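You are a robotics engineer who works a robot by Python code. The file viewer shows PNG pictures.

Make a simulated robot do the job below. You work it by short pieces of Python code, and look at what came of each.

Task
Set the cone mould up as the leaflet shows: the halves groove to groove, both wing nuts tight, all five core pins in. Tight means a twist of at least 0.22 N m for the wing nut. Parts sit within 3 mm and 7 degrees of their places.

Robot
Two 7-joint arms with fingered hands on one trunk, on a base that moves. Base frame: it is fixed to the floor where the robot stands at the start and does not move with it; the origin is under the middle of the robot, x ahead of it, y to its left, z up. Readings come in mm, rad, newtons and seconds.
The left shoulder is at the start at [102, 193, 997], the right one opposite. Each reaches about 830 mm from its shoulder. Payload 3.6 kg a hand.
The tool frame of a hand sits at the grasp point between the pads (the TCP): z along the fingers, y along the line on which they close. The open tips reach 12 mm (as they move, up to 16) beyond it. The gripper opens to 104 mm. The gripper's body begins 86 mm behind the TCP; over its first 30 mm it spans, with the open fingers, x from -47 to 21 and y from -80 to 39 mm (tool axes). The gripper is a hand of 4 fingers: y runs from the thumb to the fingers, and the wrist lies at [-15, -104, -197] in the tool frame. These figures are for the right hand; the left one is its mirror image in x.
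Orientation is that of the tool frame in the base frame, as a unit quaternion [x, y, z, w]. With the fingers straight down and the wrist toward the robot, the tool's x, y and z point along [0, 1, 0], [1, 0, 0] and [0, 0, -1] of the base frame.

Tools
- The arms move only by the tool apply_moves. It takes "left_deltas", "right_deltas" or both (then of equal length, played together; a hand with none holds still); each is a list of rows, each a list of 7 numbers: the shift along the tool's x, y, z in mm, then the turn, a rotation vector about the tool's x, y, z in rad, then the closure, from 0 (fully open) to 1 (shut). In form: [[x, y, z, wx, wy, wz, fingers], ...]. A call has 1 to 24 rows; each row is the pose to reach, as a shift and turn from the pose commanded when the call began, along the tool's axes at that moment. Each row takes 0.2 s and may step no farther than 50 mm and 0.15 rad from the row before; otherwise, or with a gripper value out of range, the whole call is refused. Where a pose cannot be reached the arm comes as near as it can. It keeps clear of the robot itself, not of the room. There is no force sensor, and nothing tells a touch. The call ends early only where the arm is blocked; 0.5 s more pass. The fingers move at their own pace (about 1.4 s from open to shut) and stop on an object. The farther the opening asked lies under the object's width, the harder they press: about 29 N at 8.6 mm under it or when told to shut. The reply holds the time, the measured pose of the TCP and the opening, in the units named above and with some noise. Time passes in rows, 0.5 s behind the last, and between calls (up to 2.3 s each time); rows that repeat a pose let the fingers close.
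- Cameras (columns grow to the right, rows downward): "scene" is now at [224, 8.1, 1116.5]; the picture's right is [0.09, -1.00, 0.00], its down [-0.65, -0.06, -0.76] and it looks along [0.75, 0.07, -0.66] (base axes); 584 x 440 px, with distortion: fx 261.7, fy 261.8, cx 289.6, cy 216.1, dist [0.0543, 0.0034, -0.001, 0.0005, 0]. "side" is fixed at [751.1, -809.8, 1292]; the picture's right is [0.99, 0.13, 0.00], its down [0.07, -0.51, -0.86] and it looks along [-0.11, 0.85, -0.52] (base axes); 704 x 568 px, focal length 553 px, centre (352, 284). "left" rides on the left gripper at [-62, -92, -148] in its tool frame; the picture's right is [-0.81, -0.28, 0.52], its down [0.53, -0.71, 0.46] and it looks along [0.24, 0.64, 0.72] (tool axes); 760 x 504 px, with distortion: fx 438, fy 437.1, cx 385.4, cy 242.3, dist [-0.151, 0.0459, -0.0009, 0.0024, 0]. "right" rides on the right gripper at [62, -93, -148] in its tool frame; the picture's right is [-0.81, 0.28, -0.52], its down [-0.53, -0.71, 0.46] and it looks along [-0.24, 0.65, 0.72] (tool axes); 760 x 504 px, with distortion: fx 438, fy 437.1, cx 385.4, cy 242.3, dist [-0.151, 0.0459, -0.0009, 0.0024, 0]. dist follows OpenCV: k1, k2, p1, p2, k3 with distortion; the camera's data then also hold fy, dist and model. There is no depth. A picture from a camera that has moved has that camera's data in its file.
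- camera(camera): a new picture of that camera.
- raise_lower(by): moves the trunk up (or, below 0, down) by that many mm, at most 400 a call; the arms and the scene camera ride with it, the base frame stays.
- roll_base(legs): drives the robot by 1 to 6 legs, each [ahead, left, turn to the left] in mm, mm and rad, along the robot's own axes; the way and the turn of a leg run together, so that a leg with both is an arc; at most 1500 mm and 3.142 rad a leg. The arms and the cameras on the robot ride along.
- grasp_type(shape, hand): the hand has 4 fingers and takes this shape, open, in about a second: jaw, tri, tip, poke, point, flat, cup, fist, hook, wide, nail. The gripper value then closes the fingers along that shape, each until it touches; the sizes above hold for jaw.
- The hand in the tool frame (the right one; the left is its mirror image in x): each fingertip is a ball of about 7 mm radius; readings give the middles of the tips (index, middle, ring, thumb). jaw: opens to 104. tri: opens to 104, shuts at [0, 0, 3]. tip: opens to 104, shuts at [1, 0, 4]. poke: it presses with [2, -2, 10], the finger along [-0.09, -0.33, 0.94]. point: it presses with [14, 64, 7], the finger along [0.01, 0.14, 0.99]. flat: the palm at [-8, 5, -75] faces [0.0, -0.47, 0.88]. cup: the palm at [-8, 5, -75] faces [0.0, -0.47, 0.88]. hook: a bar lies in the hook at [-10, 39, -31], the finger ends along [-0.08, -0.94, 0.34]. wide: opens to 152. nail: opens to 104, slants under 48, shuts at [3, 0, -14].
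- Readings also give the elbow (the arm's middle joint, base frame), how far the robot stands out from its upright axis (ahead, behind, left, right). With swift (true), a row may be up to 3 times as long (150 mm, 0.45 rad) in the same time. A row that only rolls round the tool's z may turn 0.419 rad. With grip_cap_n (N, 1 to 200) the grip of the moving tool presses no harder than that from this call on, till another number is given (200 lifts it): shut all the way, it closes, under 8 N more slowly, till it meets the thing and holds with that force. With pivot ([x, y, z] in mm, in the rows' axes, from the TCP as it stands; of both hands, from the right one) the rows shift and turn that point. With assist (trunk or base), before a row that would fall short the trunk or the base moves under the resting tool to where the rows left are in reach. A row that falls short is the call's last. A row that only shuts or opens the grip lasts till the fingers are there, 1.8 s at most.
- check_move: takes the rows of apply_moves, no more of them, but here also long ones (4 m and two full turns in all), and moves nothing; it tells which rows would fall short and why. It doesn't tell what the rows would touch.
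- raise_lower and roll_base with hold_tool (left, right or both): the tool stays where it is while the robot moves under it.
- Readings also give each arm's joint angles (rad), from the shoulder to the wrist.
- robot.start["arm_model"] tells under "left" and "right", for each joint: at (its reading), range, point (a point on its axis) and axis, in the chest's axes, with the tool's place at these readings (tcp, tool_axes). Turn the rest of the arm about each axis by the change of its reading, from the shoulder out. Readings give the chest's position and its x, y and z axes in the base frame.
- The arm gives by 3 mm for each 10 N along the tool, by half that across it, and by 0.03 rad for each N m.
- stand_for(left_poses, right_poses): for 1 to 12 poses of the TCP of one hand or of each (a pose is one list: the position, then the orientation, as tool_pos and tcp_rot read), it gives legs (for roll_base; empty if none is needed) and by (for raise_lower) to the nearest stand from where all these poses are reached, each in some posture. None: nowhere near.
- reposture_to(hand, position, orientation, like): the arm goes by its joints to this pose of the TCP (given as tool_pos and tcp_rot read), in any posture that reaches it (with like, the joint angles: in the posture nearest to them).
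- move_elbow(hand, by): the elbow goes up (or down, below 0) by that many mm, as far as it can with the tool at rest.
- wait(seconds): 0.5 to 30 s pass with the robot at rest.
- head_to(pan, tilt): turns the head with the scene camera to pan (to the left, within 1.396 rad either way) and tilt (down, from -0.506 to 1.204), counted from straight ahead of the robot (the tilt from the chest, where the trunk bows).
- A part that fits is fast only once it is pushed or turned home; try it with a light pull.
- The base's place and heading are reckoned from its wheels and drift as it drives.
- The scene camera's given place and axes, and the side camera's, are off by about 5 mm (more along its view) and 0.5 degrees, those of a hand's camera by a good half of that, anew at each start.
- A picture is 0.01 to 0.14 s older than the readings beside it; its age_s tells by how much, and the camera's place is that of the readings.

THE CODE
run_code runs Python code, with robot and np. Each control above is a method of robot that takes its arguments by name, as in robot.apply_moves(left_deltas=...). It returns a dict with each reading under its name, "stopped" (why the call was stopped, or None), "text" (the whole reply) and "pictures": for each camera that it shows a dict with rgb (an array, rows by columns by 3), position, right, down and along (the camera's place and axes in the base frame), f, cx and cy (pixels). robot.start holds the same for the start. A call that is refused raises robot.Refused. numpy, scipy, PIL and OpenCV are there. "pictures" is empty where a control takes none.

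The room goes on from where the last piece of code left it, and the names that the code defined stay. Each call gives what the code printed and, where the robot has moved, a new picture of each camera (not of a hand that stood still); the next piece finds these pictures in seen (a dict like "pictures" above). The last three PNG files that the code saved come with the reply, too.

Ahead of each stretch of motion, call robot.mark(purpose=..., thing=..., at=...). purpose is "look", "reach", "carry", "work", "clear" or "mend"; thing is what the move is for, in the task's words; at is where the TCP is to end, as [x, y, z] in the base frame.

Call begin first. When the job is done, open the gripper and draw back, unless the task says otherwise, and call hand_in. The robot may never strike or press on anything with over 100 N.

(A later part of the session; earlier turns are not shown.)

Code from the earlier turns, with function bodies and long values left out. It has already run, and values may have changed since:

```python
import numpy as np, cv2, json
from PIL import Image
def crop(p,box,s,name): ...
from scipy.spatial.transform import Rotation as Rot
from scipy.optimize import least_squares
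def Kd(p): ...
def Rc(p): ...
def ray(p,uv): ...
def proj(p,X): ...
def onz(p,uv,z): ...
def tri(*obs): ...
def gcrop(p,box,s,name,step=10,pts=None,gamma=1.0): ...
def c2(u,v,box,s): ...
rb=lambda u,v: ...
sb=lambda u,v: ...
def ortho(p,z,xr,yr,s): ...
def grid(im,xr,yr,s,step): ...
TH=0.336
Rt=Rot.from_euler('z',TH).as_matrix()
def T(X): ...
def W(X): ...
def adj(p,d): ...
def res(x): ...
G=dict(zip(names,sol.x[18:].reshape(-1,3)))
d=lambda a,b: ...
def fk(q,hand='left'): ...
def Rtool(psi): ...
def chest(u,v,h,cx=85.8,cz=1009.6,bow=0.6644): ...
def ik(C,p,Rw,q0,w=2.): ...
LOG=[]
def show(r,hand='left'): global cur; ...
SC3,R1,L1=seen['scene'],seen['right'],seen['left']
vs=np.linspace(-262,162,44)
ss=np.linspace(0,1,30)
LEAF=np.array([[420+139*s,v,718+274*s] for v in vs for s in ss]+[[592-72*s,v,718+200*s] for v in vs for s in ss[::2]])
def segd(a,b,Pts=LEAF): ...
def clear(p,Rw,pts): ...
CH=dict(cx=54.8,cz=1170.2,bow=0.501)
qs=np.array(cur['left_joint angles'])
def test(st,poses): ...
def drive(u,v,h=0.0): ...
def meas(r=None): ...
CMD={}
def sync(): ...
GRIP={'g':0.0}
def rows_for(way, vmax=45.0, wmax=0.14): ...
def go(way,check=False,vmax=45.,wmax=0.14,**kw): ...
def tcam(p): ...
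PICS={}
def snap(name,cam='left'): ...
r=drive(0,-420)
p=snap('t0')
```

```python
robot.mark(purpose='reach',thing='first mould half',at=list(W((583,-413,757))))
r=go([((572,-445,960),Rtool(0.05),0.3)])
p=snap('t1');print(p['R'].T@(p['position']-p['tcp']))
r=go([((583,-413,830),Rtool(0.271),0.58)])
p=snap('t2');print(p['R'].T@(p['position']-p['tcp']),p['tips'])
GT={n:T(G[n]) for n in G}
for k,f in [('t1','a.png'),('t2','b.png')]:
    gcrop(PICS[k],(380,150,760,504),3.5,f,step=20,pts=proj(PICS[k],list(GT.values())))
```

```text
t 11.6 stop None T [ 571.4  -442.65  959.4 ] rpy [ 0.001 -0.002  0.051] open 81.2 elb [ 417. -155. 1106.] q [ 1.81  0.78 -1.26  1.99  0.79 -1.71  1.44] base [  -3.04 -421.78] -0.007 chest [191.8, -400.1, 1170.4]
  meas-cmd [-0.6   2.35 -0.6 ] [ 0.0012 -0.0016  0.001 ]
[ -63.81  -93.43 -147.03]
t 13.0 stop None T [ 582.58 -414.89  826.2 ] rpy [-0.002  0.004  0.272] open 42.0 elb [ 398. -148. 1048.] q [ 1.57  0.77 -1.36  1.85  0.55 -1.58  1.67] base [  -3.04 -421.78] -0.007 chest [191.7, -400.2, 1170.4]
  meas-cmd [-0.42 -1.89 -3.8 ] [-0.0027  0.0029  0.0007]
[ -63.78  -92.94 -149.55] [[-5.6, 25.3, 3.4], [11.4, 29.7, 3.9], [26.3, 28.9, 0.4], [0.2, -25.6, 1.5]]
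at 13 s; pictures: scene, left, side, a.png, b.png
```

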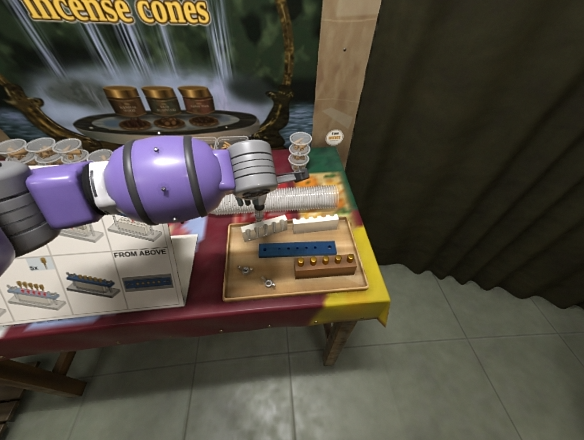

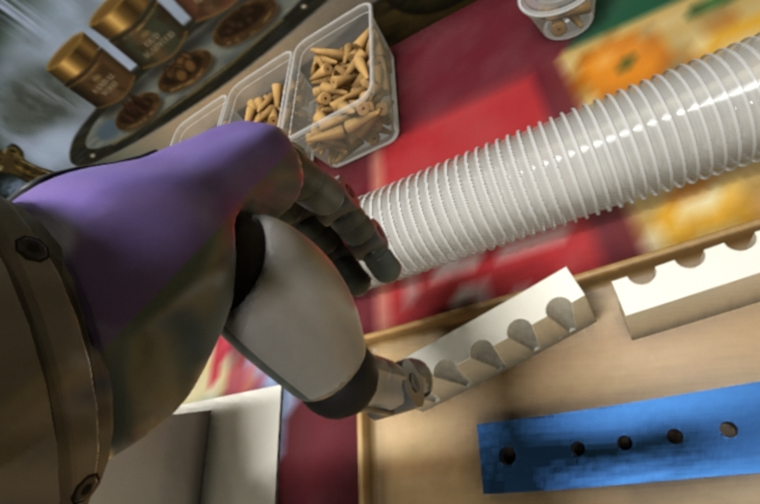

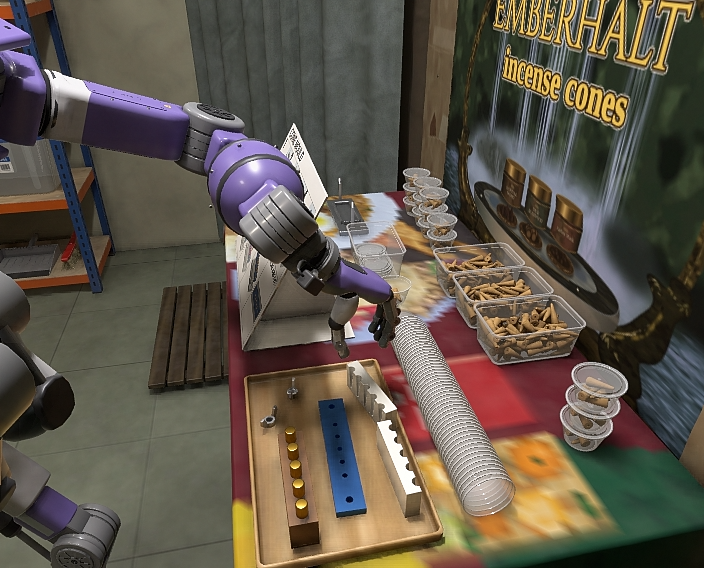

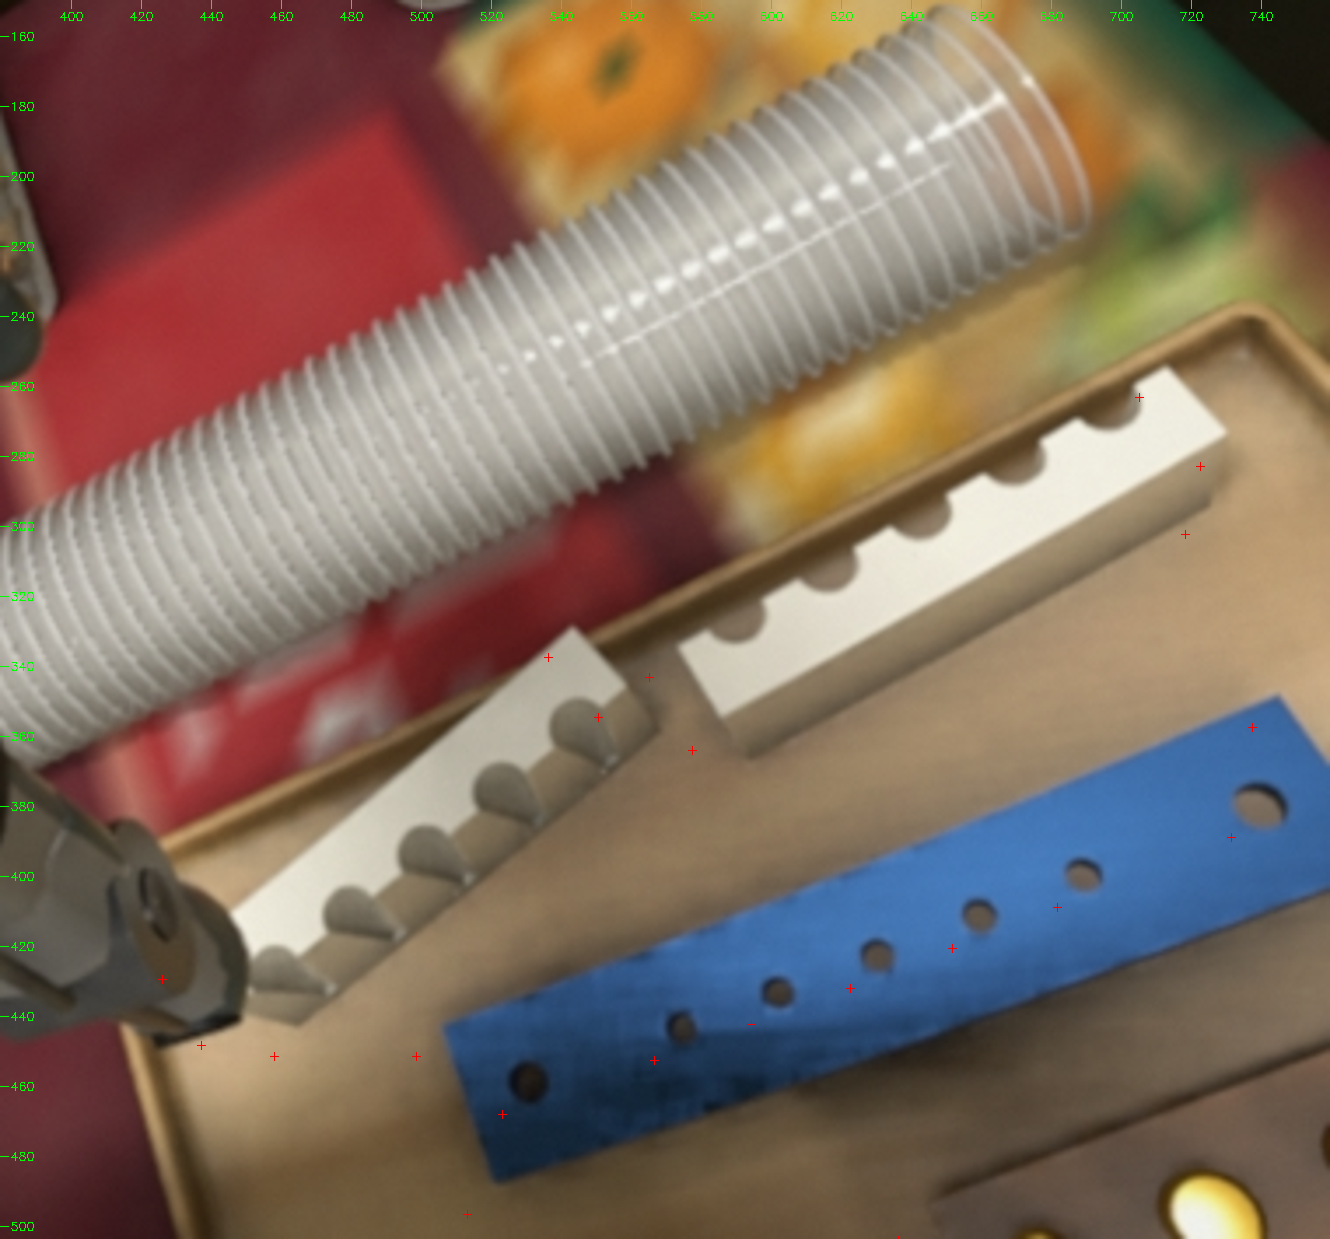

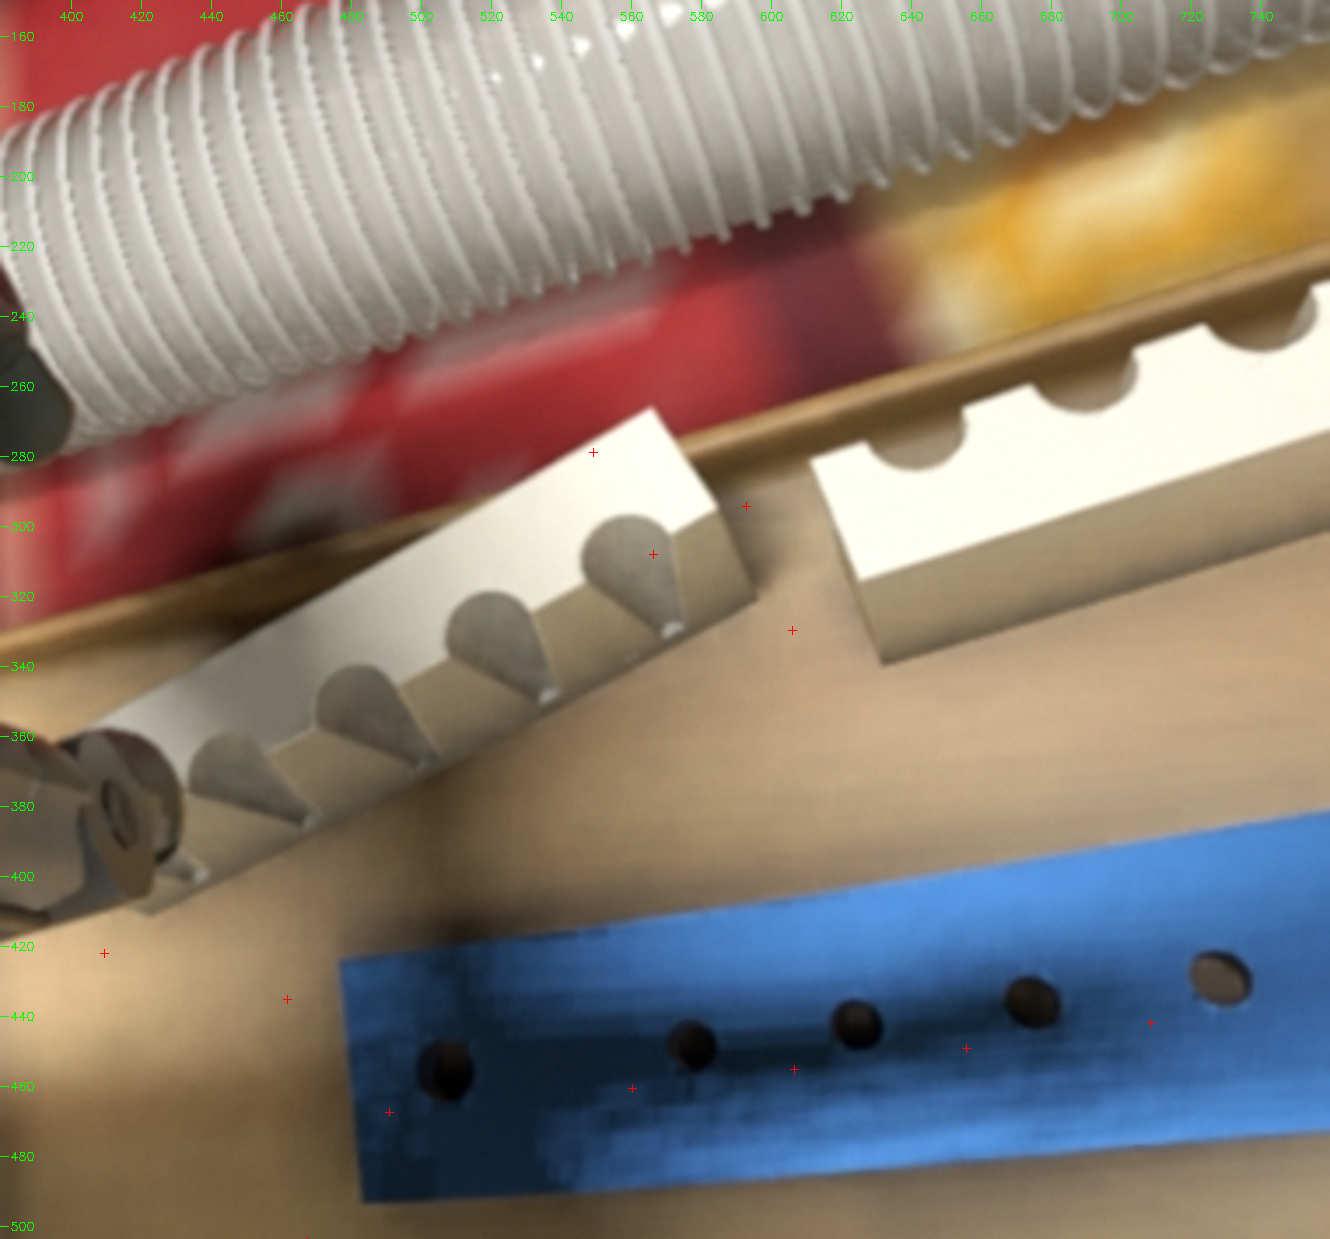

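```python
from scipy.ndimage import map_coordinates, gaussian_filter
MOUNT=np.zeros(6)   # correction of left camera in tool axes
def cal(p,m=None):
    m=MOUNT if m is None else m
    q=dict(p);Rm=p['R']
    Rn=Rm@Rot.from_rotvec(m[3:]).as_matrix()@Rm.T@Rc(p)
    q['position']=p['position']+Rm@m[:3];q['right'],q['down'],q['along']=Rn.T;return q
def fproj(p,X):
    Xc=(np.atleast_2d(X)-p['position'])@Rc(p);K,d=Kd(p)
    x=Xc[:,0]/Xc[:,2];y=Xc[:,1]/Xc[:,2];r2=x*x+y*y;k=1+d[0]*r2+d[1]*r2**2+d[4]*r2**3
    return np.c_[K[0,0]*(x*k+2*d[2]*x*y+d[3]*(r2+2*x*x))+K[0,2],K[1,1]*(y*k+d[2]*(r2+2*y*y)+2*d[3]*x*y)+K[1,2]]
def seg(a,b,n=12,s0=.08,s1=.92):
    a,b=np.array(a,float),np.array(b,float);s=np.linspace(s0,s1,n)[:,None]
    return np.c_[a+(b-a)*s,np.tile((b-a)/np.linalg.norm(b-a),(n,1))]
def circ(c,rad,n=16,a0=0,a1=2*np.pi):
    t=a0+(a1-a0)*(np.arange(n)+.5)/n
    return np.c_[c[0]+rad*np.cos(t),c[1]+rad*np.sin(t),np.full(n,c[2]),-np.sin(t),np.cos(t),np.zeros(n)]
def place(E,pos,rot):
    Rm=Rot.from_euler('z',rot).as_matrix() if np.isscalar(rot) else rot
    return np.c_[E[:,:3]@Rm.T+pos,E[:,3:]@Rm.T]
def findedges(p,E,w=3,thr=2.0,mask=None):
    uv=fproj(p,E[:,:3]);t=fproj(p,E[:,:3]+0.1*E[:,3:])-uv;t/=np.linalg.norm(t,axis=1)[:,None]+1e-12;n=np.c_[-t[:,1],t[:,0]]
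    img=p['rgb'].astype(float);H,Wd=img.shape[:2];s=np.arange(-w-1,w+1.01,.25)
    prof=0
    for o in(-1,0,1):
        Q=uv[:,None,:]+s[None,:,None]*n[:,None,:]+o*t[:,None,:]
        prof=prof+np.stack([map_coordinates(img[...,c],[Q[...,1],Q[...,0]],order=1,mode='nearest') for c in range(3)],-1)/3
    g=np.linalg.norm(gaussian_filter(prof,(0,2.5,0),order=(0,1,0)),axis=2)*4/1.73
    gi=g[:,4:-4];k=gi.argmax(1)+4;i=np.arange(len(k))
    dlt=0.5*(g[i,k-1]-g[i,k+1])/(g[i,k-1]-2*g[i,k]+g[i,k+1]-1e-9)
    off=s[k]+.25*np.clip(dlt,-1,1)
    ok=(g[i,k]>thr)&(k>4)&(k<len(s)-5)&(uv[:,0]>3)&(uv[:,0]<Wd-4)&(uv[:,1]>3)&(uv[:,1]<H-4)
    if mask is not None: ok&=mask(uv)
    return uv+off[:,None]*n,n,ok
def efit(fun,x0,prior,ws=(5,3,2,2),thr=2.0,masks=None,sig=0.4):
    # fun(x)-> list of (pic,E); prior(x)-> residuals
    x=np.array(x0,float)
    for w in ws:
        M=[findedges(p,E,w,thr,masks[i] if masks else None) for i,(p,E) in enumerate(fun(x))]
        def f(x): return np.concatenate([(((fproj(p,E[:,:3])-m[0])*m[1]).sum(1)[m[2]])/sig for (p,E),m in zip(fun(x),M)]+[prior(x)])
        s=least_squares(f,x,loss='cauchy' if w<4 else 'soft_l1',f_scale=1.5,x_scale='jac');x=s.x
    nres=len(s.fun)-len(prior(x))
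    print('n',nres,'med px',round(np.median(np.abs(s.fun[:nres]))*sig,3))
    return x,np.sqrt(np.diag(np.linalg.pinv(s.jac.T@s.jac)))
def over(p,E,name,s=None,pad=25,gamma=1.0,box=None):
    uv=fproj(p,E[:,:3]);H,Wd=p['rgb'].shape[:2]
    if box is None: box=(int(max(0,uv[:,0].min()-pad)),int(max(0,uv[:,1].min()-pad)),int(min(Wd,uv[:,0].max()+pad)),int(min(H,uv[:,1].max()+pad)))
    s=s or min(1300/(box[2]-box[0]),1000/(box[3]-box[1]),10)
    gcrop(p,box,s,name,step=10 if s>4 else 20,gamma=gamma)
    im=np.array(Image.open(name))
    for u,v in uv: cv2.circle(im,(int((u-box[0]+.5)*s),int((v-box[1]+.5)*s)),1,(255,0,0),-1)
    Image.fromarray(im).save(name)
# models, local x = u-ish (across), local y = v-ish (along); origin at top centre
def halfE(gs,L=116,Wd=18,Hh=41,rg=7,bottom=True):  # gs=-1 grooves toward -x
    a,b=L/2,Wd/2;E=[seg((-gs*b,-a,0),(-gs*b,a,0),24),seg((-b,-a,0),(b,-a,0),6,.15,.85),seg((-b,a,0),(b,a,0),6,.15,.85)]
    for k in range(-2,3): E.append(circ((gs*b,22*k,0),rg,8,*((-1.3,1.3) if gs<0 else (np.pi-1.3,np.pi+1.3))))
    for k in range(-3,3):
        y0,y1=max(22*k+rg,-a),min(22*k+22-rg,a);E.append(seg((gs*b,y0,0),(gs*b,y1,0),2,.35,.65))
    if bottom:E.append(seg((-b,-a,-Hh),(-b,a,-Hh),16))
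    return np.vstack(E)
def plateE(L=190,Wd=36,rs=3.3,rb_=4.6,sp=80):
    a,b=L/2,Wd/2;E=[seg((b,-a,0),(b,a,0),24),seg((-b,-a,0),(b,-a,0),6),seg((-b,a,0),(b,a,0),6)]
    for k in range(-2,3):E.append(circ((0,22*k,0),rs,12))
    for k in(-1,1):E.append(circ((0,sp*k,0),rb_,14))
    return np.vstack(E)
cc=lambda u,v:c2(u,v,(380,150),3.5)
man={'t1':dict(A_br=(573,626),A_fr=(628,687),A_flb=(298,1025),B_bl=(677,646),B_fl=(722,718),B_br=(1167,366),B_fr=(1227,432),hL=(528,1082),h3=(877,955),hR=(1260,805)),
     't2':dict(A_br=(653,407),A_fr=(717,508),A_flb=(150,916),B_bl=(810,459),B_fl=(860,581),hL=(446,1071),h3=(1033,1002),h4=(1220,977))}
def f(x):
    Rz=Rot.from_euler('z',x[3]).as_matrix();c=np.array([550,-480,0])
    return np.concatenate([fproj(PICS[k],Rz@(GT[n]-c)+c+x[:3])[0]-cc(*uv) for k in man for n,uv in man[k].items()])
s=least_squares(f,np.zeros(4));print(s.x,np.abs(s.fun).mean())
sh=s.x[:3]
A0=(GT['A_bl']+GT['A_br']+GT['A_fl']+GT['A_fr'])/4+sh;B0=(GT['B_bl']+GT['B_br']+GT['B_fl']+GT['B_fr'])/4+sh;P0=GT['h3']+sh
x0=np.r_[np.zeros(6),A0[:2],.271,B0[:2],.048,P0[:2],-.041,A0[2],P0[2],116,18,41,7,190,36,3.3,4.6,80]
def fun(x):
    E=np.vstack([place(halfE(-1,*x[17:21]),np.r_[x[6:8],x[15]],x[8]),place(halfE(1,*x[17:21]),np.r_[x[9:11],x[15]],x[11]),place(plateE(*x[21:26]),np.r_[x[12:14],x[16]],x[14])])
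    return [(cal(PICS[k],x[:6]),E) for k in('t0','t1','t2')]
prior=lambda x:np.r_[x[:3]/2.5,x[3:6]/.004]
x,sd=efit(fun,x0,prior,ws=(4,3,2,2),masks=[lambda uv:uv[:,0]>470,lambda uv:uv[:,0]>455,lambda uv:uv[:,0]>436])
print(np.array2string(x,precision=4));print(np.array2string(sd,precision=4))
XT=x.copy()
for (p,E),n in zip(fun(x)[1:],['a.png','b.png']): over(p,E,n)
```

```text
[ 4.3  -9.12 -0.73 -0.  ] 0.8106886308097762
n 849 med px 0.122
[  -0.9776  -37.5664    0.929    -0.0021   -0.0049    0.3022  572.6166 -473.2142   -0.0408  536.3462 -597.8717   -0.2582  492.7133 -529.0318   -0.3501
  767.4566  734.9543  115.7881   18.3144   40.4318    6.4717  189.2837   35.9781    3.2714    4.407    79.8515]
[1.2056 1.9185 2.715  0.0021 0.0011 0.0098 0.9649 2.295  0.0099 2.009  1.9798 0.0099 1.3496 1.5862 0.0099 2.7626 2.7345 0.1289 0.0548 0.3238 0.0369 0.2259
 0.102  0.0229 0.0437 0.0956]
at 13 s; pictures: a.png, b.png
```

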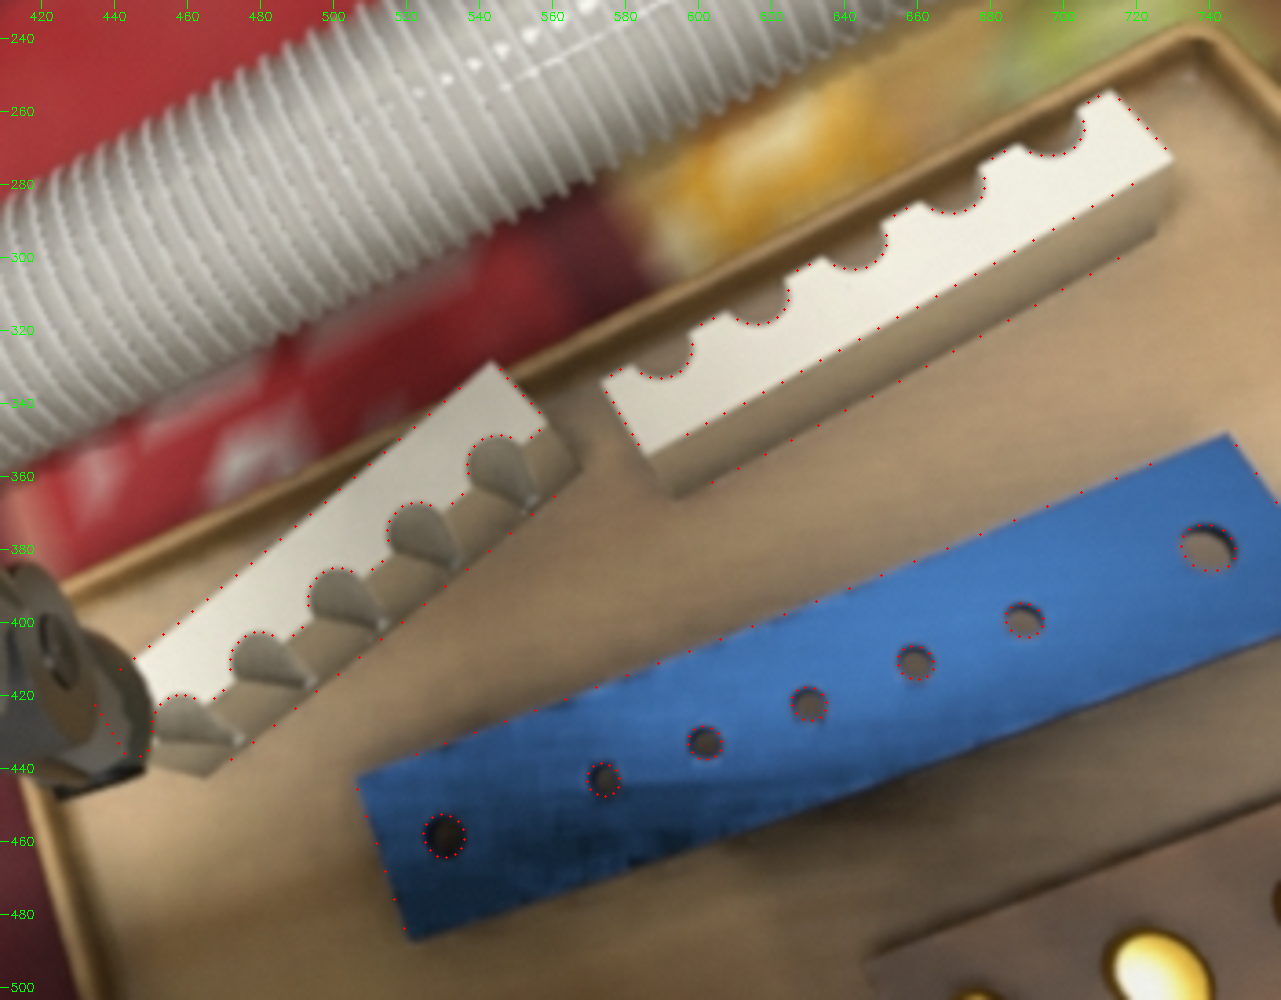

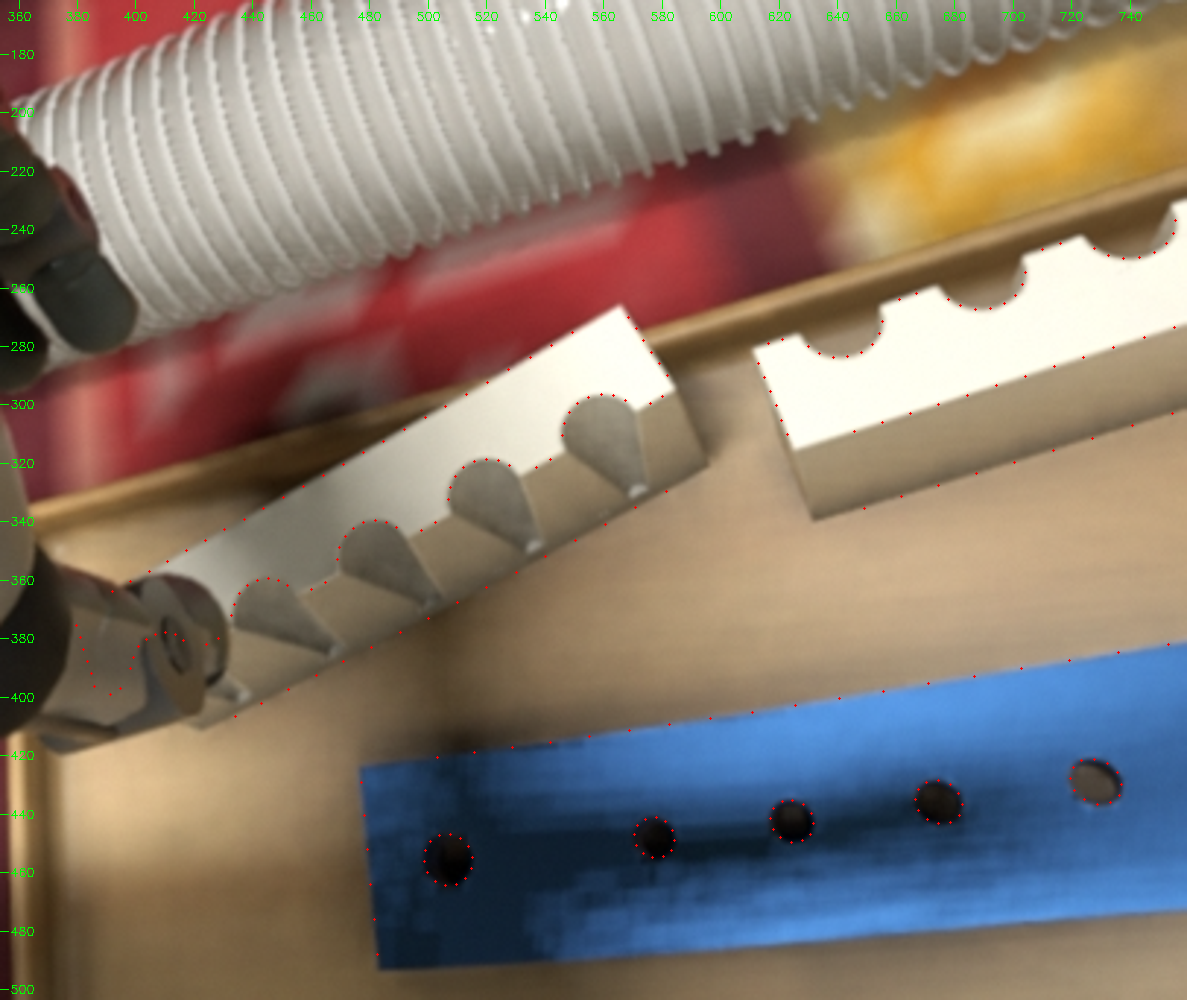

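```python
def efit(fun,x0,prior,ws=(5,3,2,2),thr=2.0,masks=None,sig=0.4,quiet=False):
    x=np.array(x0,float)
    for w in ws:
        M=[findedges(p,E,w,thr,masks[i] if masks else None) for i,(p,E) in enumerate(fun(x))]
        c=1.5 if w<4 else 4.
        def raw(x): return np.concatenate([(((fproj(p,E[:,:3])-m[0])*m[1]).sum(1)[m[2]])/sig for (p,E),m in zip(fun(x),M)])
        def f(x):
            r=raw(x);return np.r_[np.sign(r)*c*np.sqrt(np.log1p((r/c)**2)),prior(x)]
        s=least_squares(f,x,x_scale='jac');x=s.x
    r=raw(x)
    if not quiet: print('n',len(r),'med px',round(np.median(np.abs(r))*sig,3))
    return x,np.sqrt(np.diag(np.linalg.pinv(s.jac.T@s.jac)))
x0=np.r_[x0[:26],np.zeros(18)]
def fun(x):
    E=np.vstack([place(halfE(-1,*x[17:21]),np.r_[x[6:8],x[15]],x[8]),place(halfE(1,*x[17:21]),np.r_[x[9:11],x[15]],x[11]),place(plateE(*x[21:26]),np.r_[x[12:14],x[16]],x[14])])
    return [(cal(PICS[k],x[:6]+x[26+6*i:32+6*i]),E) for i,k in enumerate(('t0','t1','t2'))]
prior=lambda x:np.r_[x[:3]/2,x[3:6]/.003,x[26:]/np.tile([.3,.3,.3,.0008,.0008,.0008],3)]
x,sd=efit(fun,x0,prior,ws=(4,3,2,2),masks=[lambda uv:uv[:,0]>470,lambda uv:uv[:,0]>455,lambda uv:uv[:,0]>436])
print(np.array2string(x,precision=4));print(np.array2string(sd[:26],precision=4))
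XT=x.copy()
p=PICS['t2'];tips=p['tcp']+np.array(p['tips'])@p['R'].T
print(tips)
E=np.vstack([np.c_[t+7*(np.cos(a)*p['right']+np.sin(a)*p['down']),np.ones(3)[None,:]] if False else np.r_[t+7*(np.cos(a)*p['right']+np.sin(a)*p['down']),1,0,0] for t in tips for a in np.linspace(0,6.28,30)])
over(cal(p,x[:6]),E,'a.png',gamma=0.6,pad=40)
```

```text
n 847 med px 0.099
[   0.1131   -0.2608   -0.0457    0.0025    0.0009    0.0004  590.7794 -433.1497    0.2585  592.9607 -563.1991    0.0417  530.589  -510.2234   -0.0491
  767.1252  735.3346  115.9876   18.2983   41.2148    6.4552  189.5143   35.9679    3.2722    4.413    79.9223    0.2442   -0.09     -0.1783    0.0003
    0.001    -0.0002   -0.664     0.116    -0.1986   -0.0003   -0.0013    0.0011    0.4224   -0.0318    0.3759    0.0002    0.0003   -0.0009]
[1.3348 1.3322 1.9997 0.002  0.0015 0.003  1.2123 1.3641 0.0032 1.2353 1.3697 0.0032 1.2022 1.3367 0.0031 2.0468 2.0356 0.133  0.0524 0.3236 0.0336 0.2187
 0.0954 0.0213 0.0385 0.091 ]
[[ 608.45 -413.5   822.72]
 [ 608.12 -395.94  822.17]
 [ 603.36 -381.8   825.65]
 [ 557.87 -421.57  824.79]]
at 13 s; pictures: a.png
```

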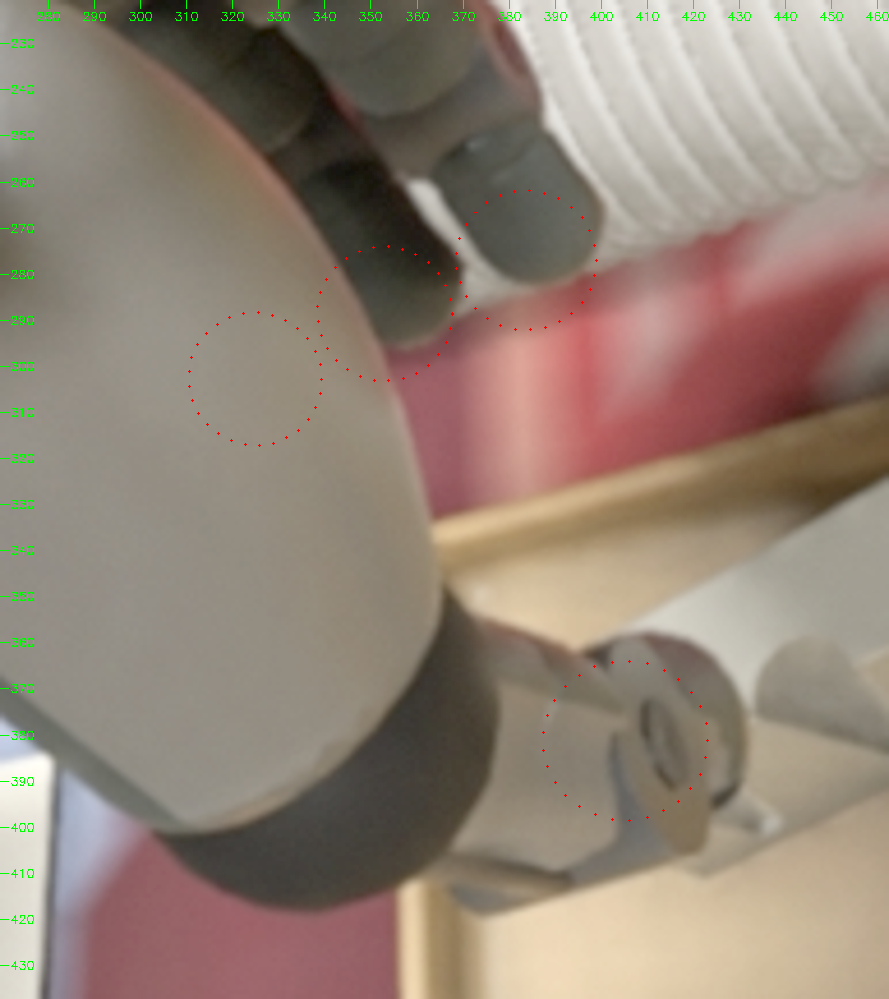

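```python
sync()
r=go([((586.6,-421.2,785),Rtool(0.2585),0.58),((586.6,-421.2,758),Rtool(0.2585),0.58,2)])
p=snap('t3');print(p['R'].T@(p['position']-p['tcp']),p['tips'])
def tipE(p):
    tips=p['tcp']+np.array(p['tips'])@p['R'].T
    return tips
def ballE(cam,cs,rad=7):
    E=[]
    for t in cs:
        d=t-cam['position'];d/=np.linalg.norm(d);a=np.cross(d,[0,0,1.]);a/=np.linalg.norm(a);b=np.cross(d,a)
        for w in np.linspace(0,2*np.pi,24,endpoint=False):E.append(np.r_[t+rad*(np.cos(w)*a+np.sin(w)*b),-np.sin(w)*a+np.cos(w)*b])
    return np.array(E)
EA=place(halfE(-1,116,18.3,41.2,6.45),np.r_[XT[6:8],XT[15]],XT[8])
over(p,np.vstack([EA,ballE(p,tipE(p))]),'a.png',gamma=0.7)
s_=snap('s3','side');over(s_,np.vstack([EA,ballE(s_,tipE(p))]),'b.png',gamma=0.7)
s_=snap('c3','scene');over(s_,np.vstack([EA,ballE(s_,tipE(p))]),'c.png',gamma=0.7)
```

```text
t 14.1 stop None T [ 588.06 -421.04  760.3 ] rpy [ 0.001 -0.002  0.258] open 42.4 elb [ 392. -167. 1019.] q [ 1.48  0.71 -1.42  1.7   0.44 -1.44  1.7 ] base [  -2.94 -421.82] -0.007 chest [191.9, -400.1, 1170.7]
  meas-cmd [1.46 0.16 2.3 ] [ 0.0014 -0.0015 -0.0002]
[ -63.6   -92.78 -147.42] [[-6.1, 29.2, 4.8], [11.4, 28.6, 4.3], [26.3, 28.9, 0.4], [0.2, -30.2, 2.8]]
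at 14 s; pictures: scene, left, side, a.png, b.png, c.png
```

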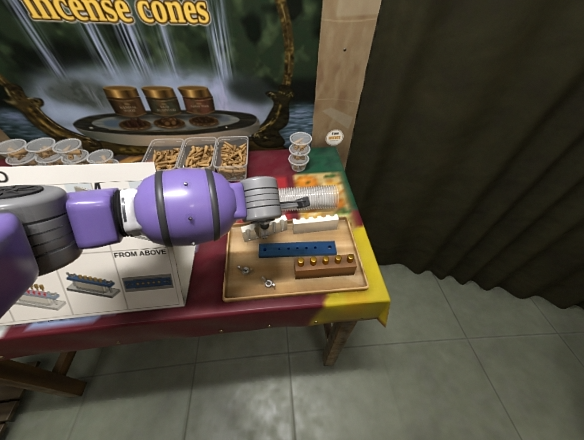

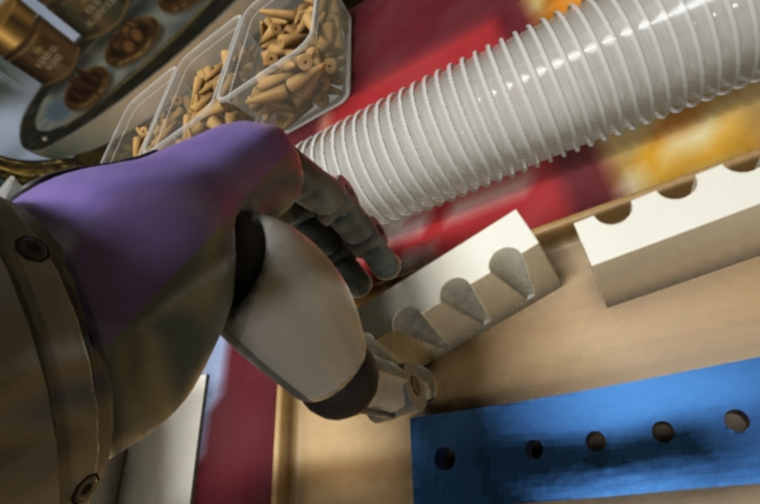

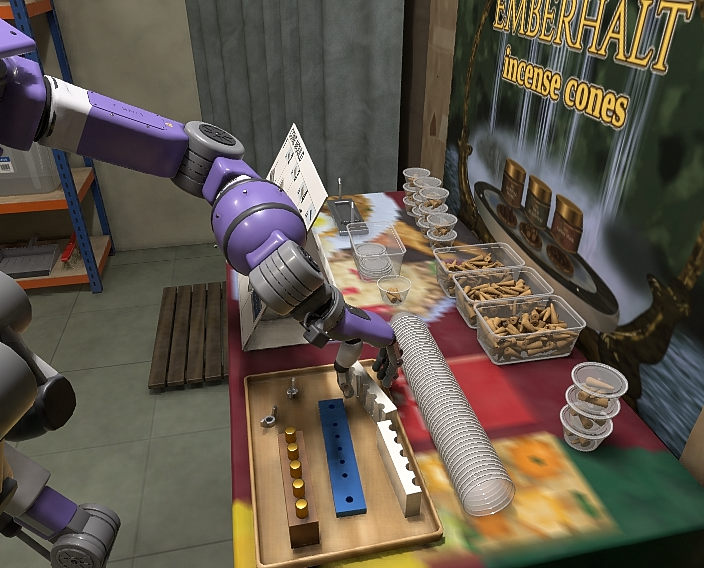

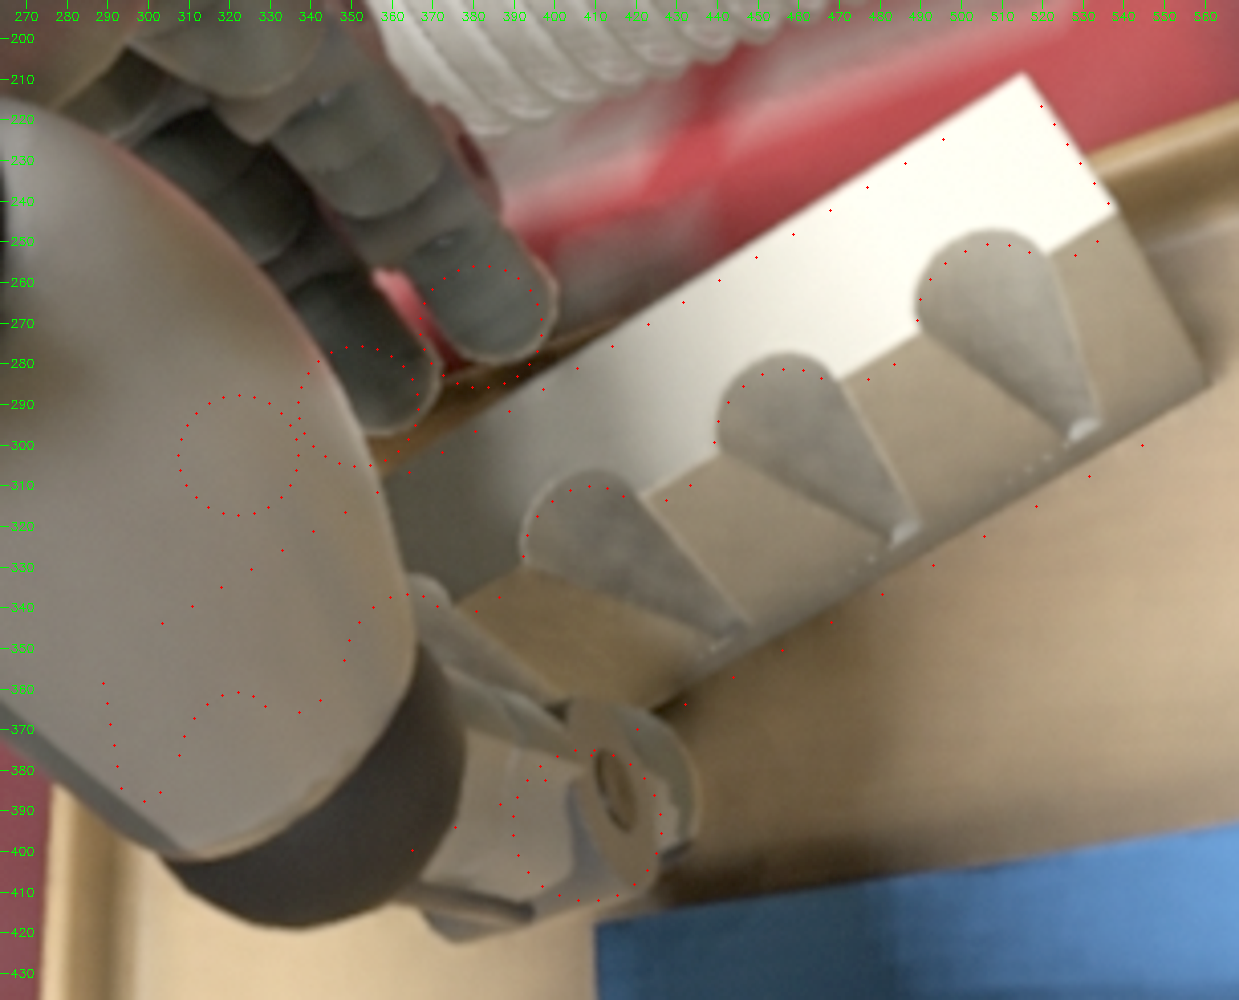

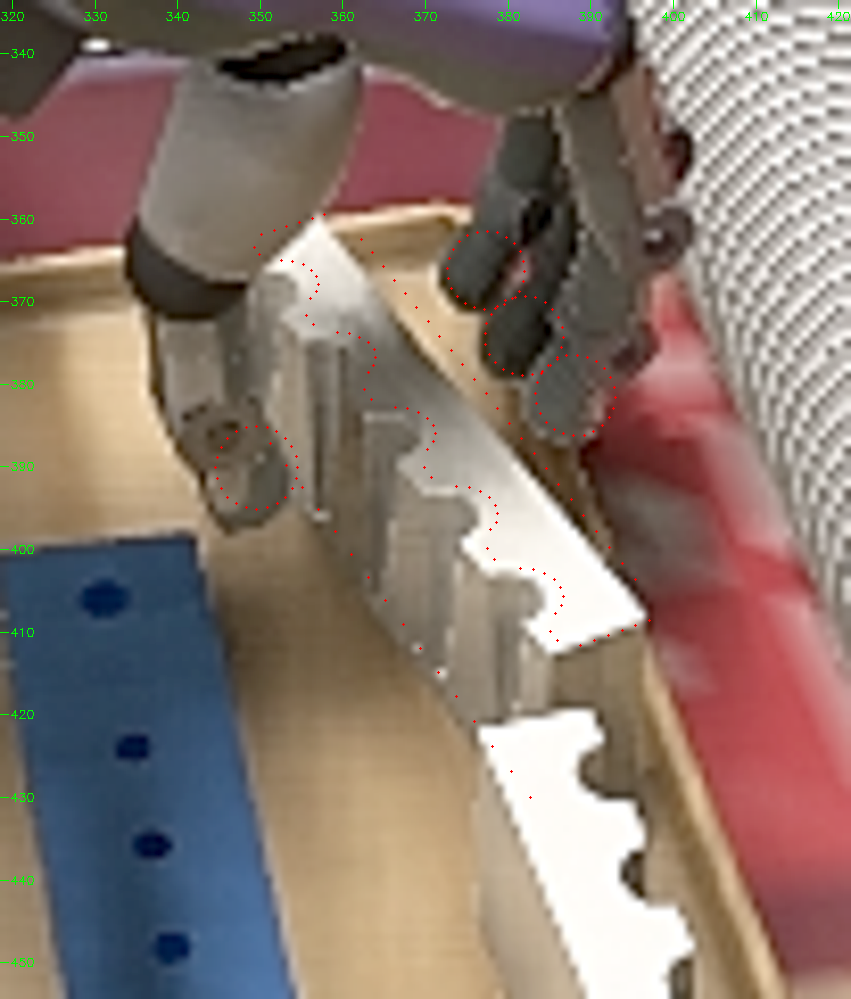

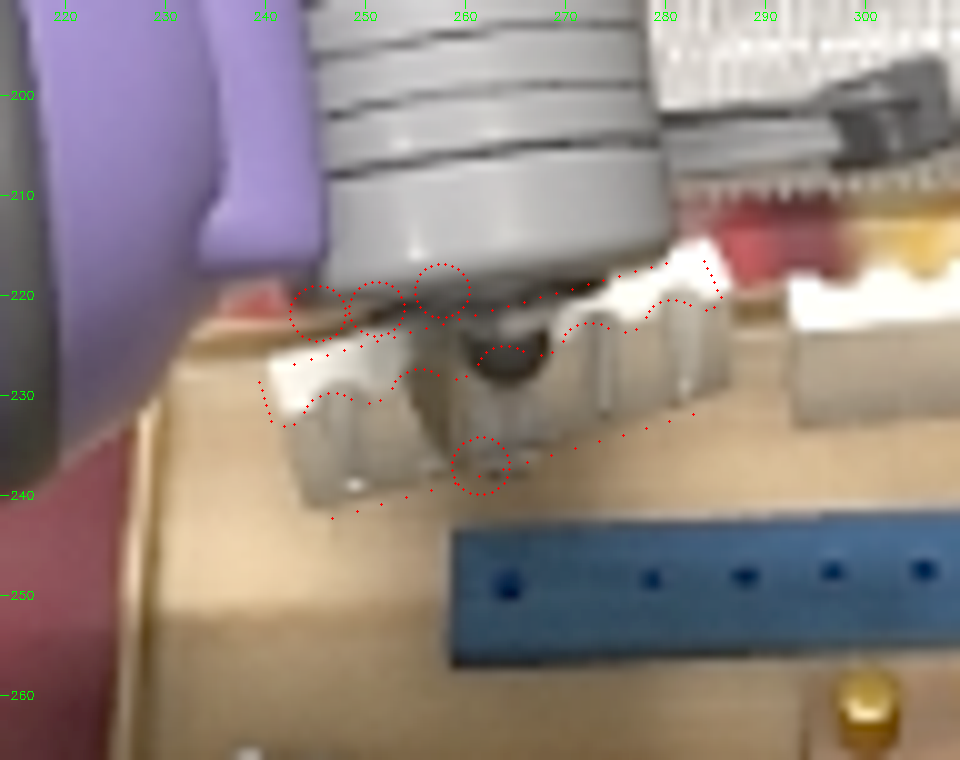

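```python
for i in range(3):
    r=robot.camera(camera='left');p=tcam(r['pictures']['left']);print(list(r.keys())[:6] if i==0 else '',p['position'],r.get('left_tool_pos'),r.get('left_fingertips'),r.get('time'))
def fitpose(p,E,pos,yaw,mask=None,ws=(6,4,2,2),free=(1,1,1,1,0,0),m=None):
    sg=np.array([20 if f else 1e-3 for f in free[:3]]+[.2 if f else 1e-5 for f in free[3:]])
    ps=p if isinstance(p,list) else [p]
    fun=lambda x:[(cal(q,m),place(E,np.array(pos)+x[:3],Rot.from_euler('zxy',[yaw+x[3],x[4],x[5]]).as_matrix())) for q in ps]
    x,sd=efit(fun,np.zeros(6),lambda x:x/sg,ws=ws,masks=[mask]*len(ps) if mask else None)
    print(' pos',np.array(pos)+x[:3],'yaw %.4f tilt %.4f %.4f'%(yaw+x[3],x[4],x[5]),'sd',np.array2string(sd,precision=3))
    return np.array(pos)+x[:3],yaw+x[3],x[4:],fun(x)
HA=halfE(-1,116,18.3,41.2,6.45);HB=halfE(1,116,18.3,41.2,6.45);PL=plateE(189.6,36,3.27,4.42,80)
for k,um in [('t0',470),('t1',455),('t2',436),('t3',380)]:
    print(k);fitpose(PICS[k],HA,np.r_[XT[6:8],XT[15]],XT[8],mask=lambda uv:(uv[:,0]>um)&~((uv[:,0]<440)&(uv[:,1]>355)))
    fitpose(PICS[k],PL,np.r_[XT[12:14],XT[16]],XT[14])
```

```text
['stopped', 'text', 'taken', 'pictures'] [ 514.39 -506.42  907.5 ] None None None
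 [ 514.39 -506.42  907.5 ] None None None
 [ 514.39 -506.42  907.5 ] None None None
t0
n 97 med px 0.112
 pos [ 592.16 -435.2   766.83] yaw 0.2589 tilt 0.0000 -0.0000 sd [0.306 0.193 1.171 0.002 0.    0.   ]
n 123 med px 0.19
 pos [ 532.12 -512.34  734.83] yaw -0.0482 tilt -0.0000 0.0000 sd [0.123 0.075 0.692 0.001 0.    0.   ]
t1
n 87 med px 0.073
 pos [ 591.63 -432.17  766.84] yaw 0.2596 tilt -0.0000 -0.0000 sd [0.207 0.126 0.625 0.001 0.    0.   ]
n 120 med px 0.124
 pos [ 531.57 -509.4   734.88] yaw -0.0478 tilt 0.0000 0.0000 sd [0.053 0.042 0.254 0.001 0.    0.   ]
t2
n 71 med px 0.107
 pos [ 591.95 -433.69  767.51] yaw 0.2584 tilt -0.0000 -0.0000 sd [0.148 0.074 0.355 0.001 0.    0.   ]
n 86 med px 0.104
 pos [ 531.72 -510.79  735.63] yaw -0.0496 tilt 0.0000 -0.0000 sd [0.038 0.035 0.185 0.001 0.    0.   ]
t3
n 61 med px 0.12
 pos [ 592.8  -433.13  766.62] yaw 0.2563 tilt 0.0000 -0.0000 sd [0.152 0.067 0.237 0.002 0.    0.   ]
n 85 med px 0.22
 pos [ 532.58 -510.34  734.72] yaw -0.0488 tilt -0.0000 -0.0000 sd [0.03  0.031 0.109 0.001 0.    0.   ]
at 14 s; pictures: none, as the robot has not moved
```

```python
def grip(g,n=1,**kw):
    return go([(CMD['p'],CMD['R'],g,1)]+[(CMD['p'],CMD['R'],g,1)]*(n-1),**kw)
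r=grip(1.0,grip_cap_n=20);print(r['left_fingertips'])
p=snap('t4');print(p['R'].T@(p['position']-p['tcp']))
mA=lambda uv:(uv[:,0]>385)&~((uv[:,0]<440)&(uv[:,1]>315))
o=fitpose(p,HA,[592.8,-433.1,766.6],0.2563,mask=mA,free=(1,1,1,1,1,1),ws=(10,6,3,2));over(*o[3][0],'a.png',gamma=.7)
```

```text
t 15.9 stop None T [ 587.75 -421.03  760.7 ] rpy [-0.002 -0.001  0.258] open 11.2 elb [ 392. -167. 1019.] q [ 1.48  0.71 -1.42  1.7   0.44 -1.44  1.7 ] base [  -3.04 -421.78] -0.007 chest [191.7, -400.2, 1170.7]
  meas-cmd [1.15 0.17 2.7 ] [-0.0015 -0.0014 -0.0002]
[[-6.4, 12.5, 5.4], [11.3, 11.0, 2.8], [28.1, 10.7, -0.3], [-0.5, -14.9, 3.0]]
[ -63.88  -93.07 -147.17]
n 56 med px 0.135
 pos [ 592.25 -433.6   766.31] yaw 0.3178 tilt -0.0150 0.0085 sd [0.251 0.095 0.395 0.007 0.01  0.004]
at 16 s; pictures: scene, left, side, a.png
```

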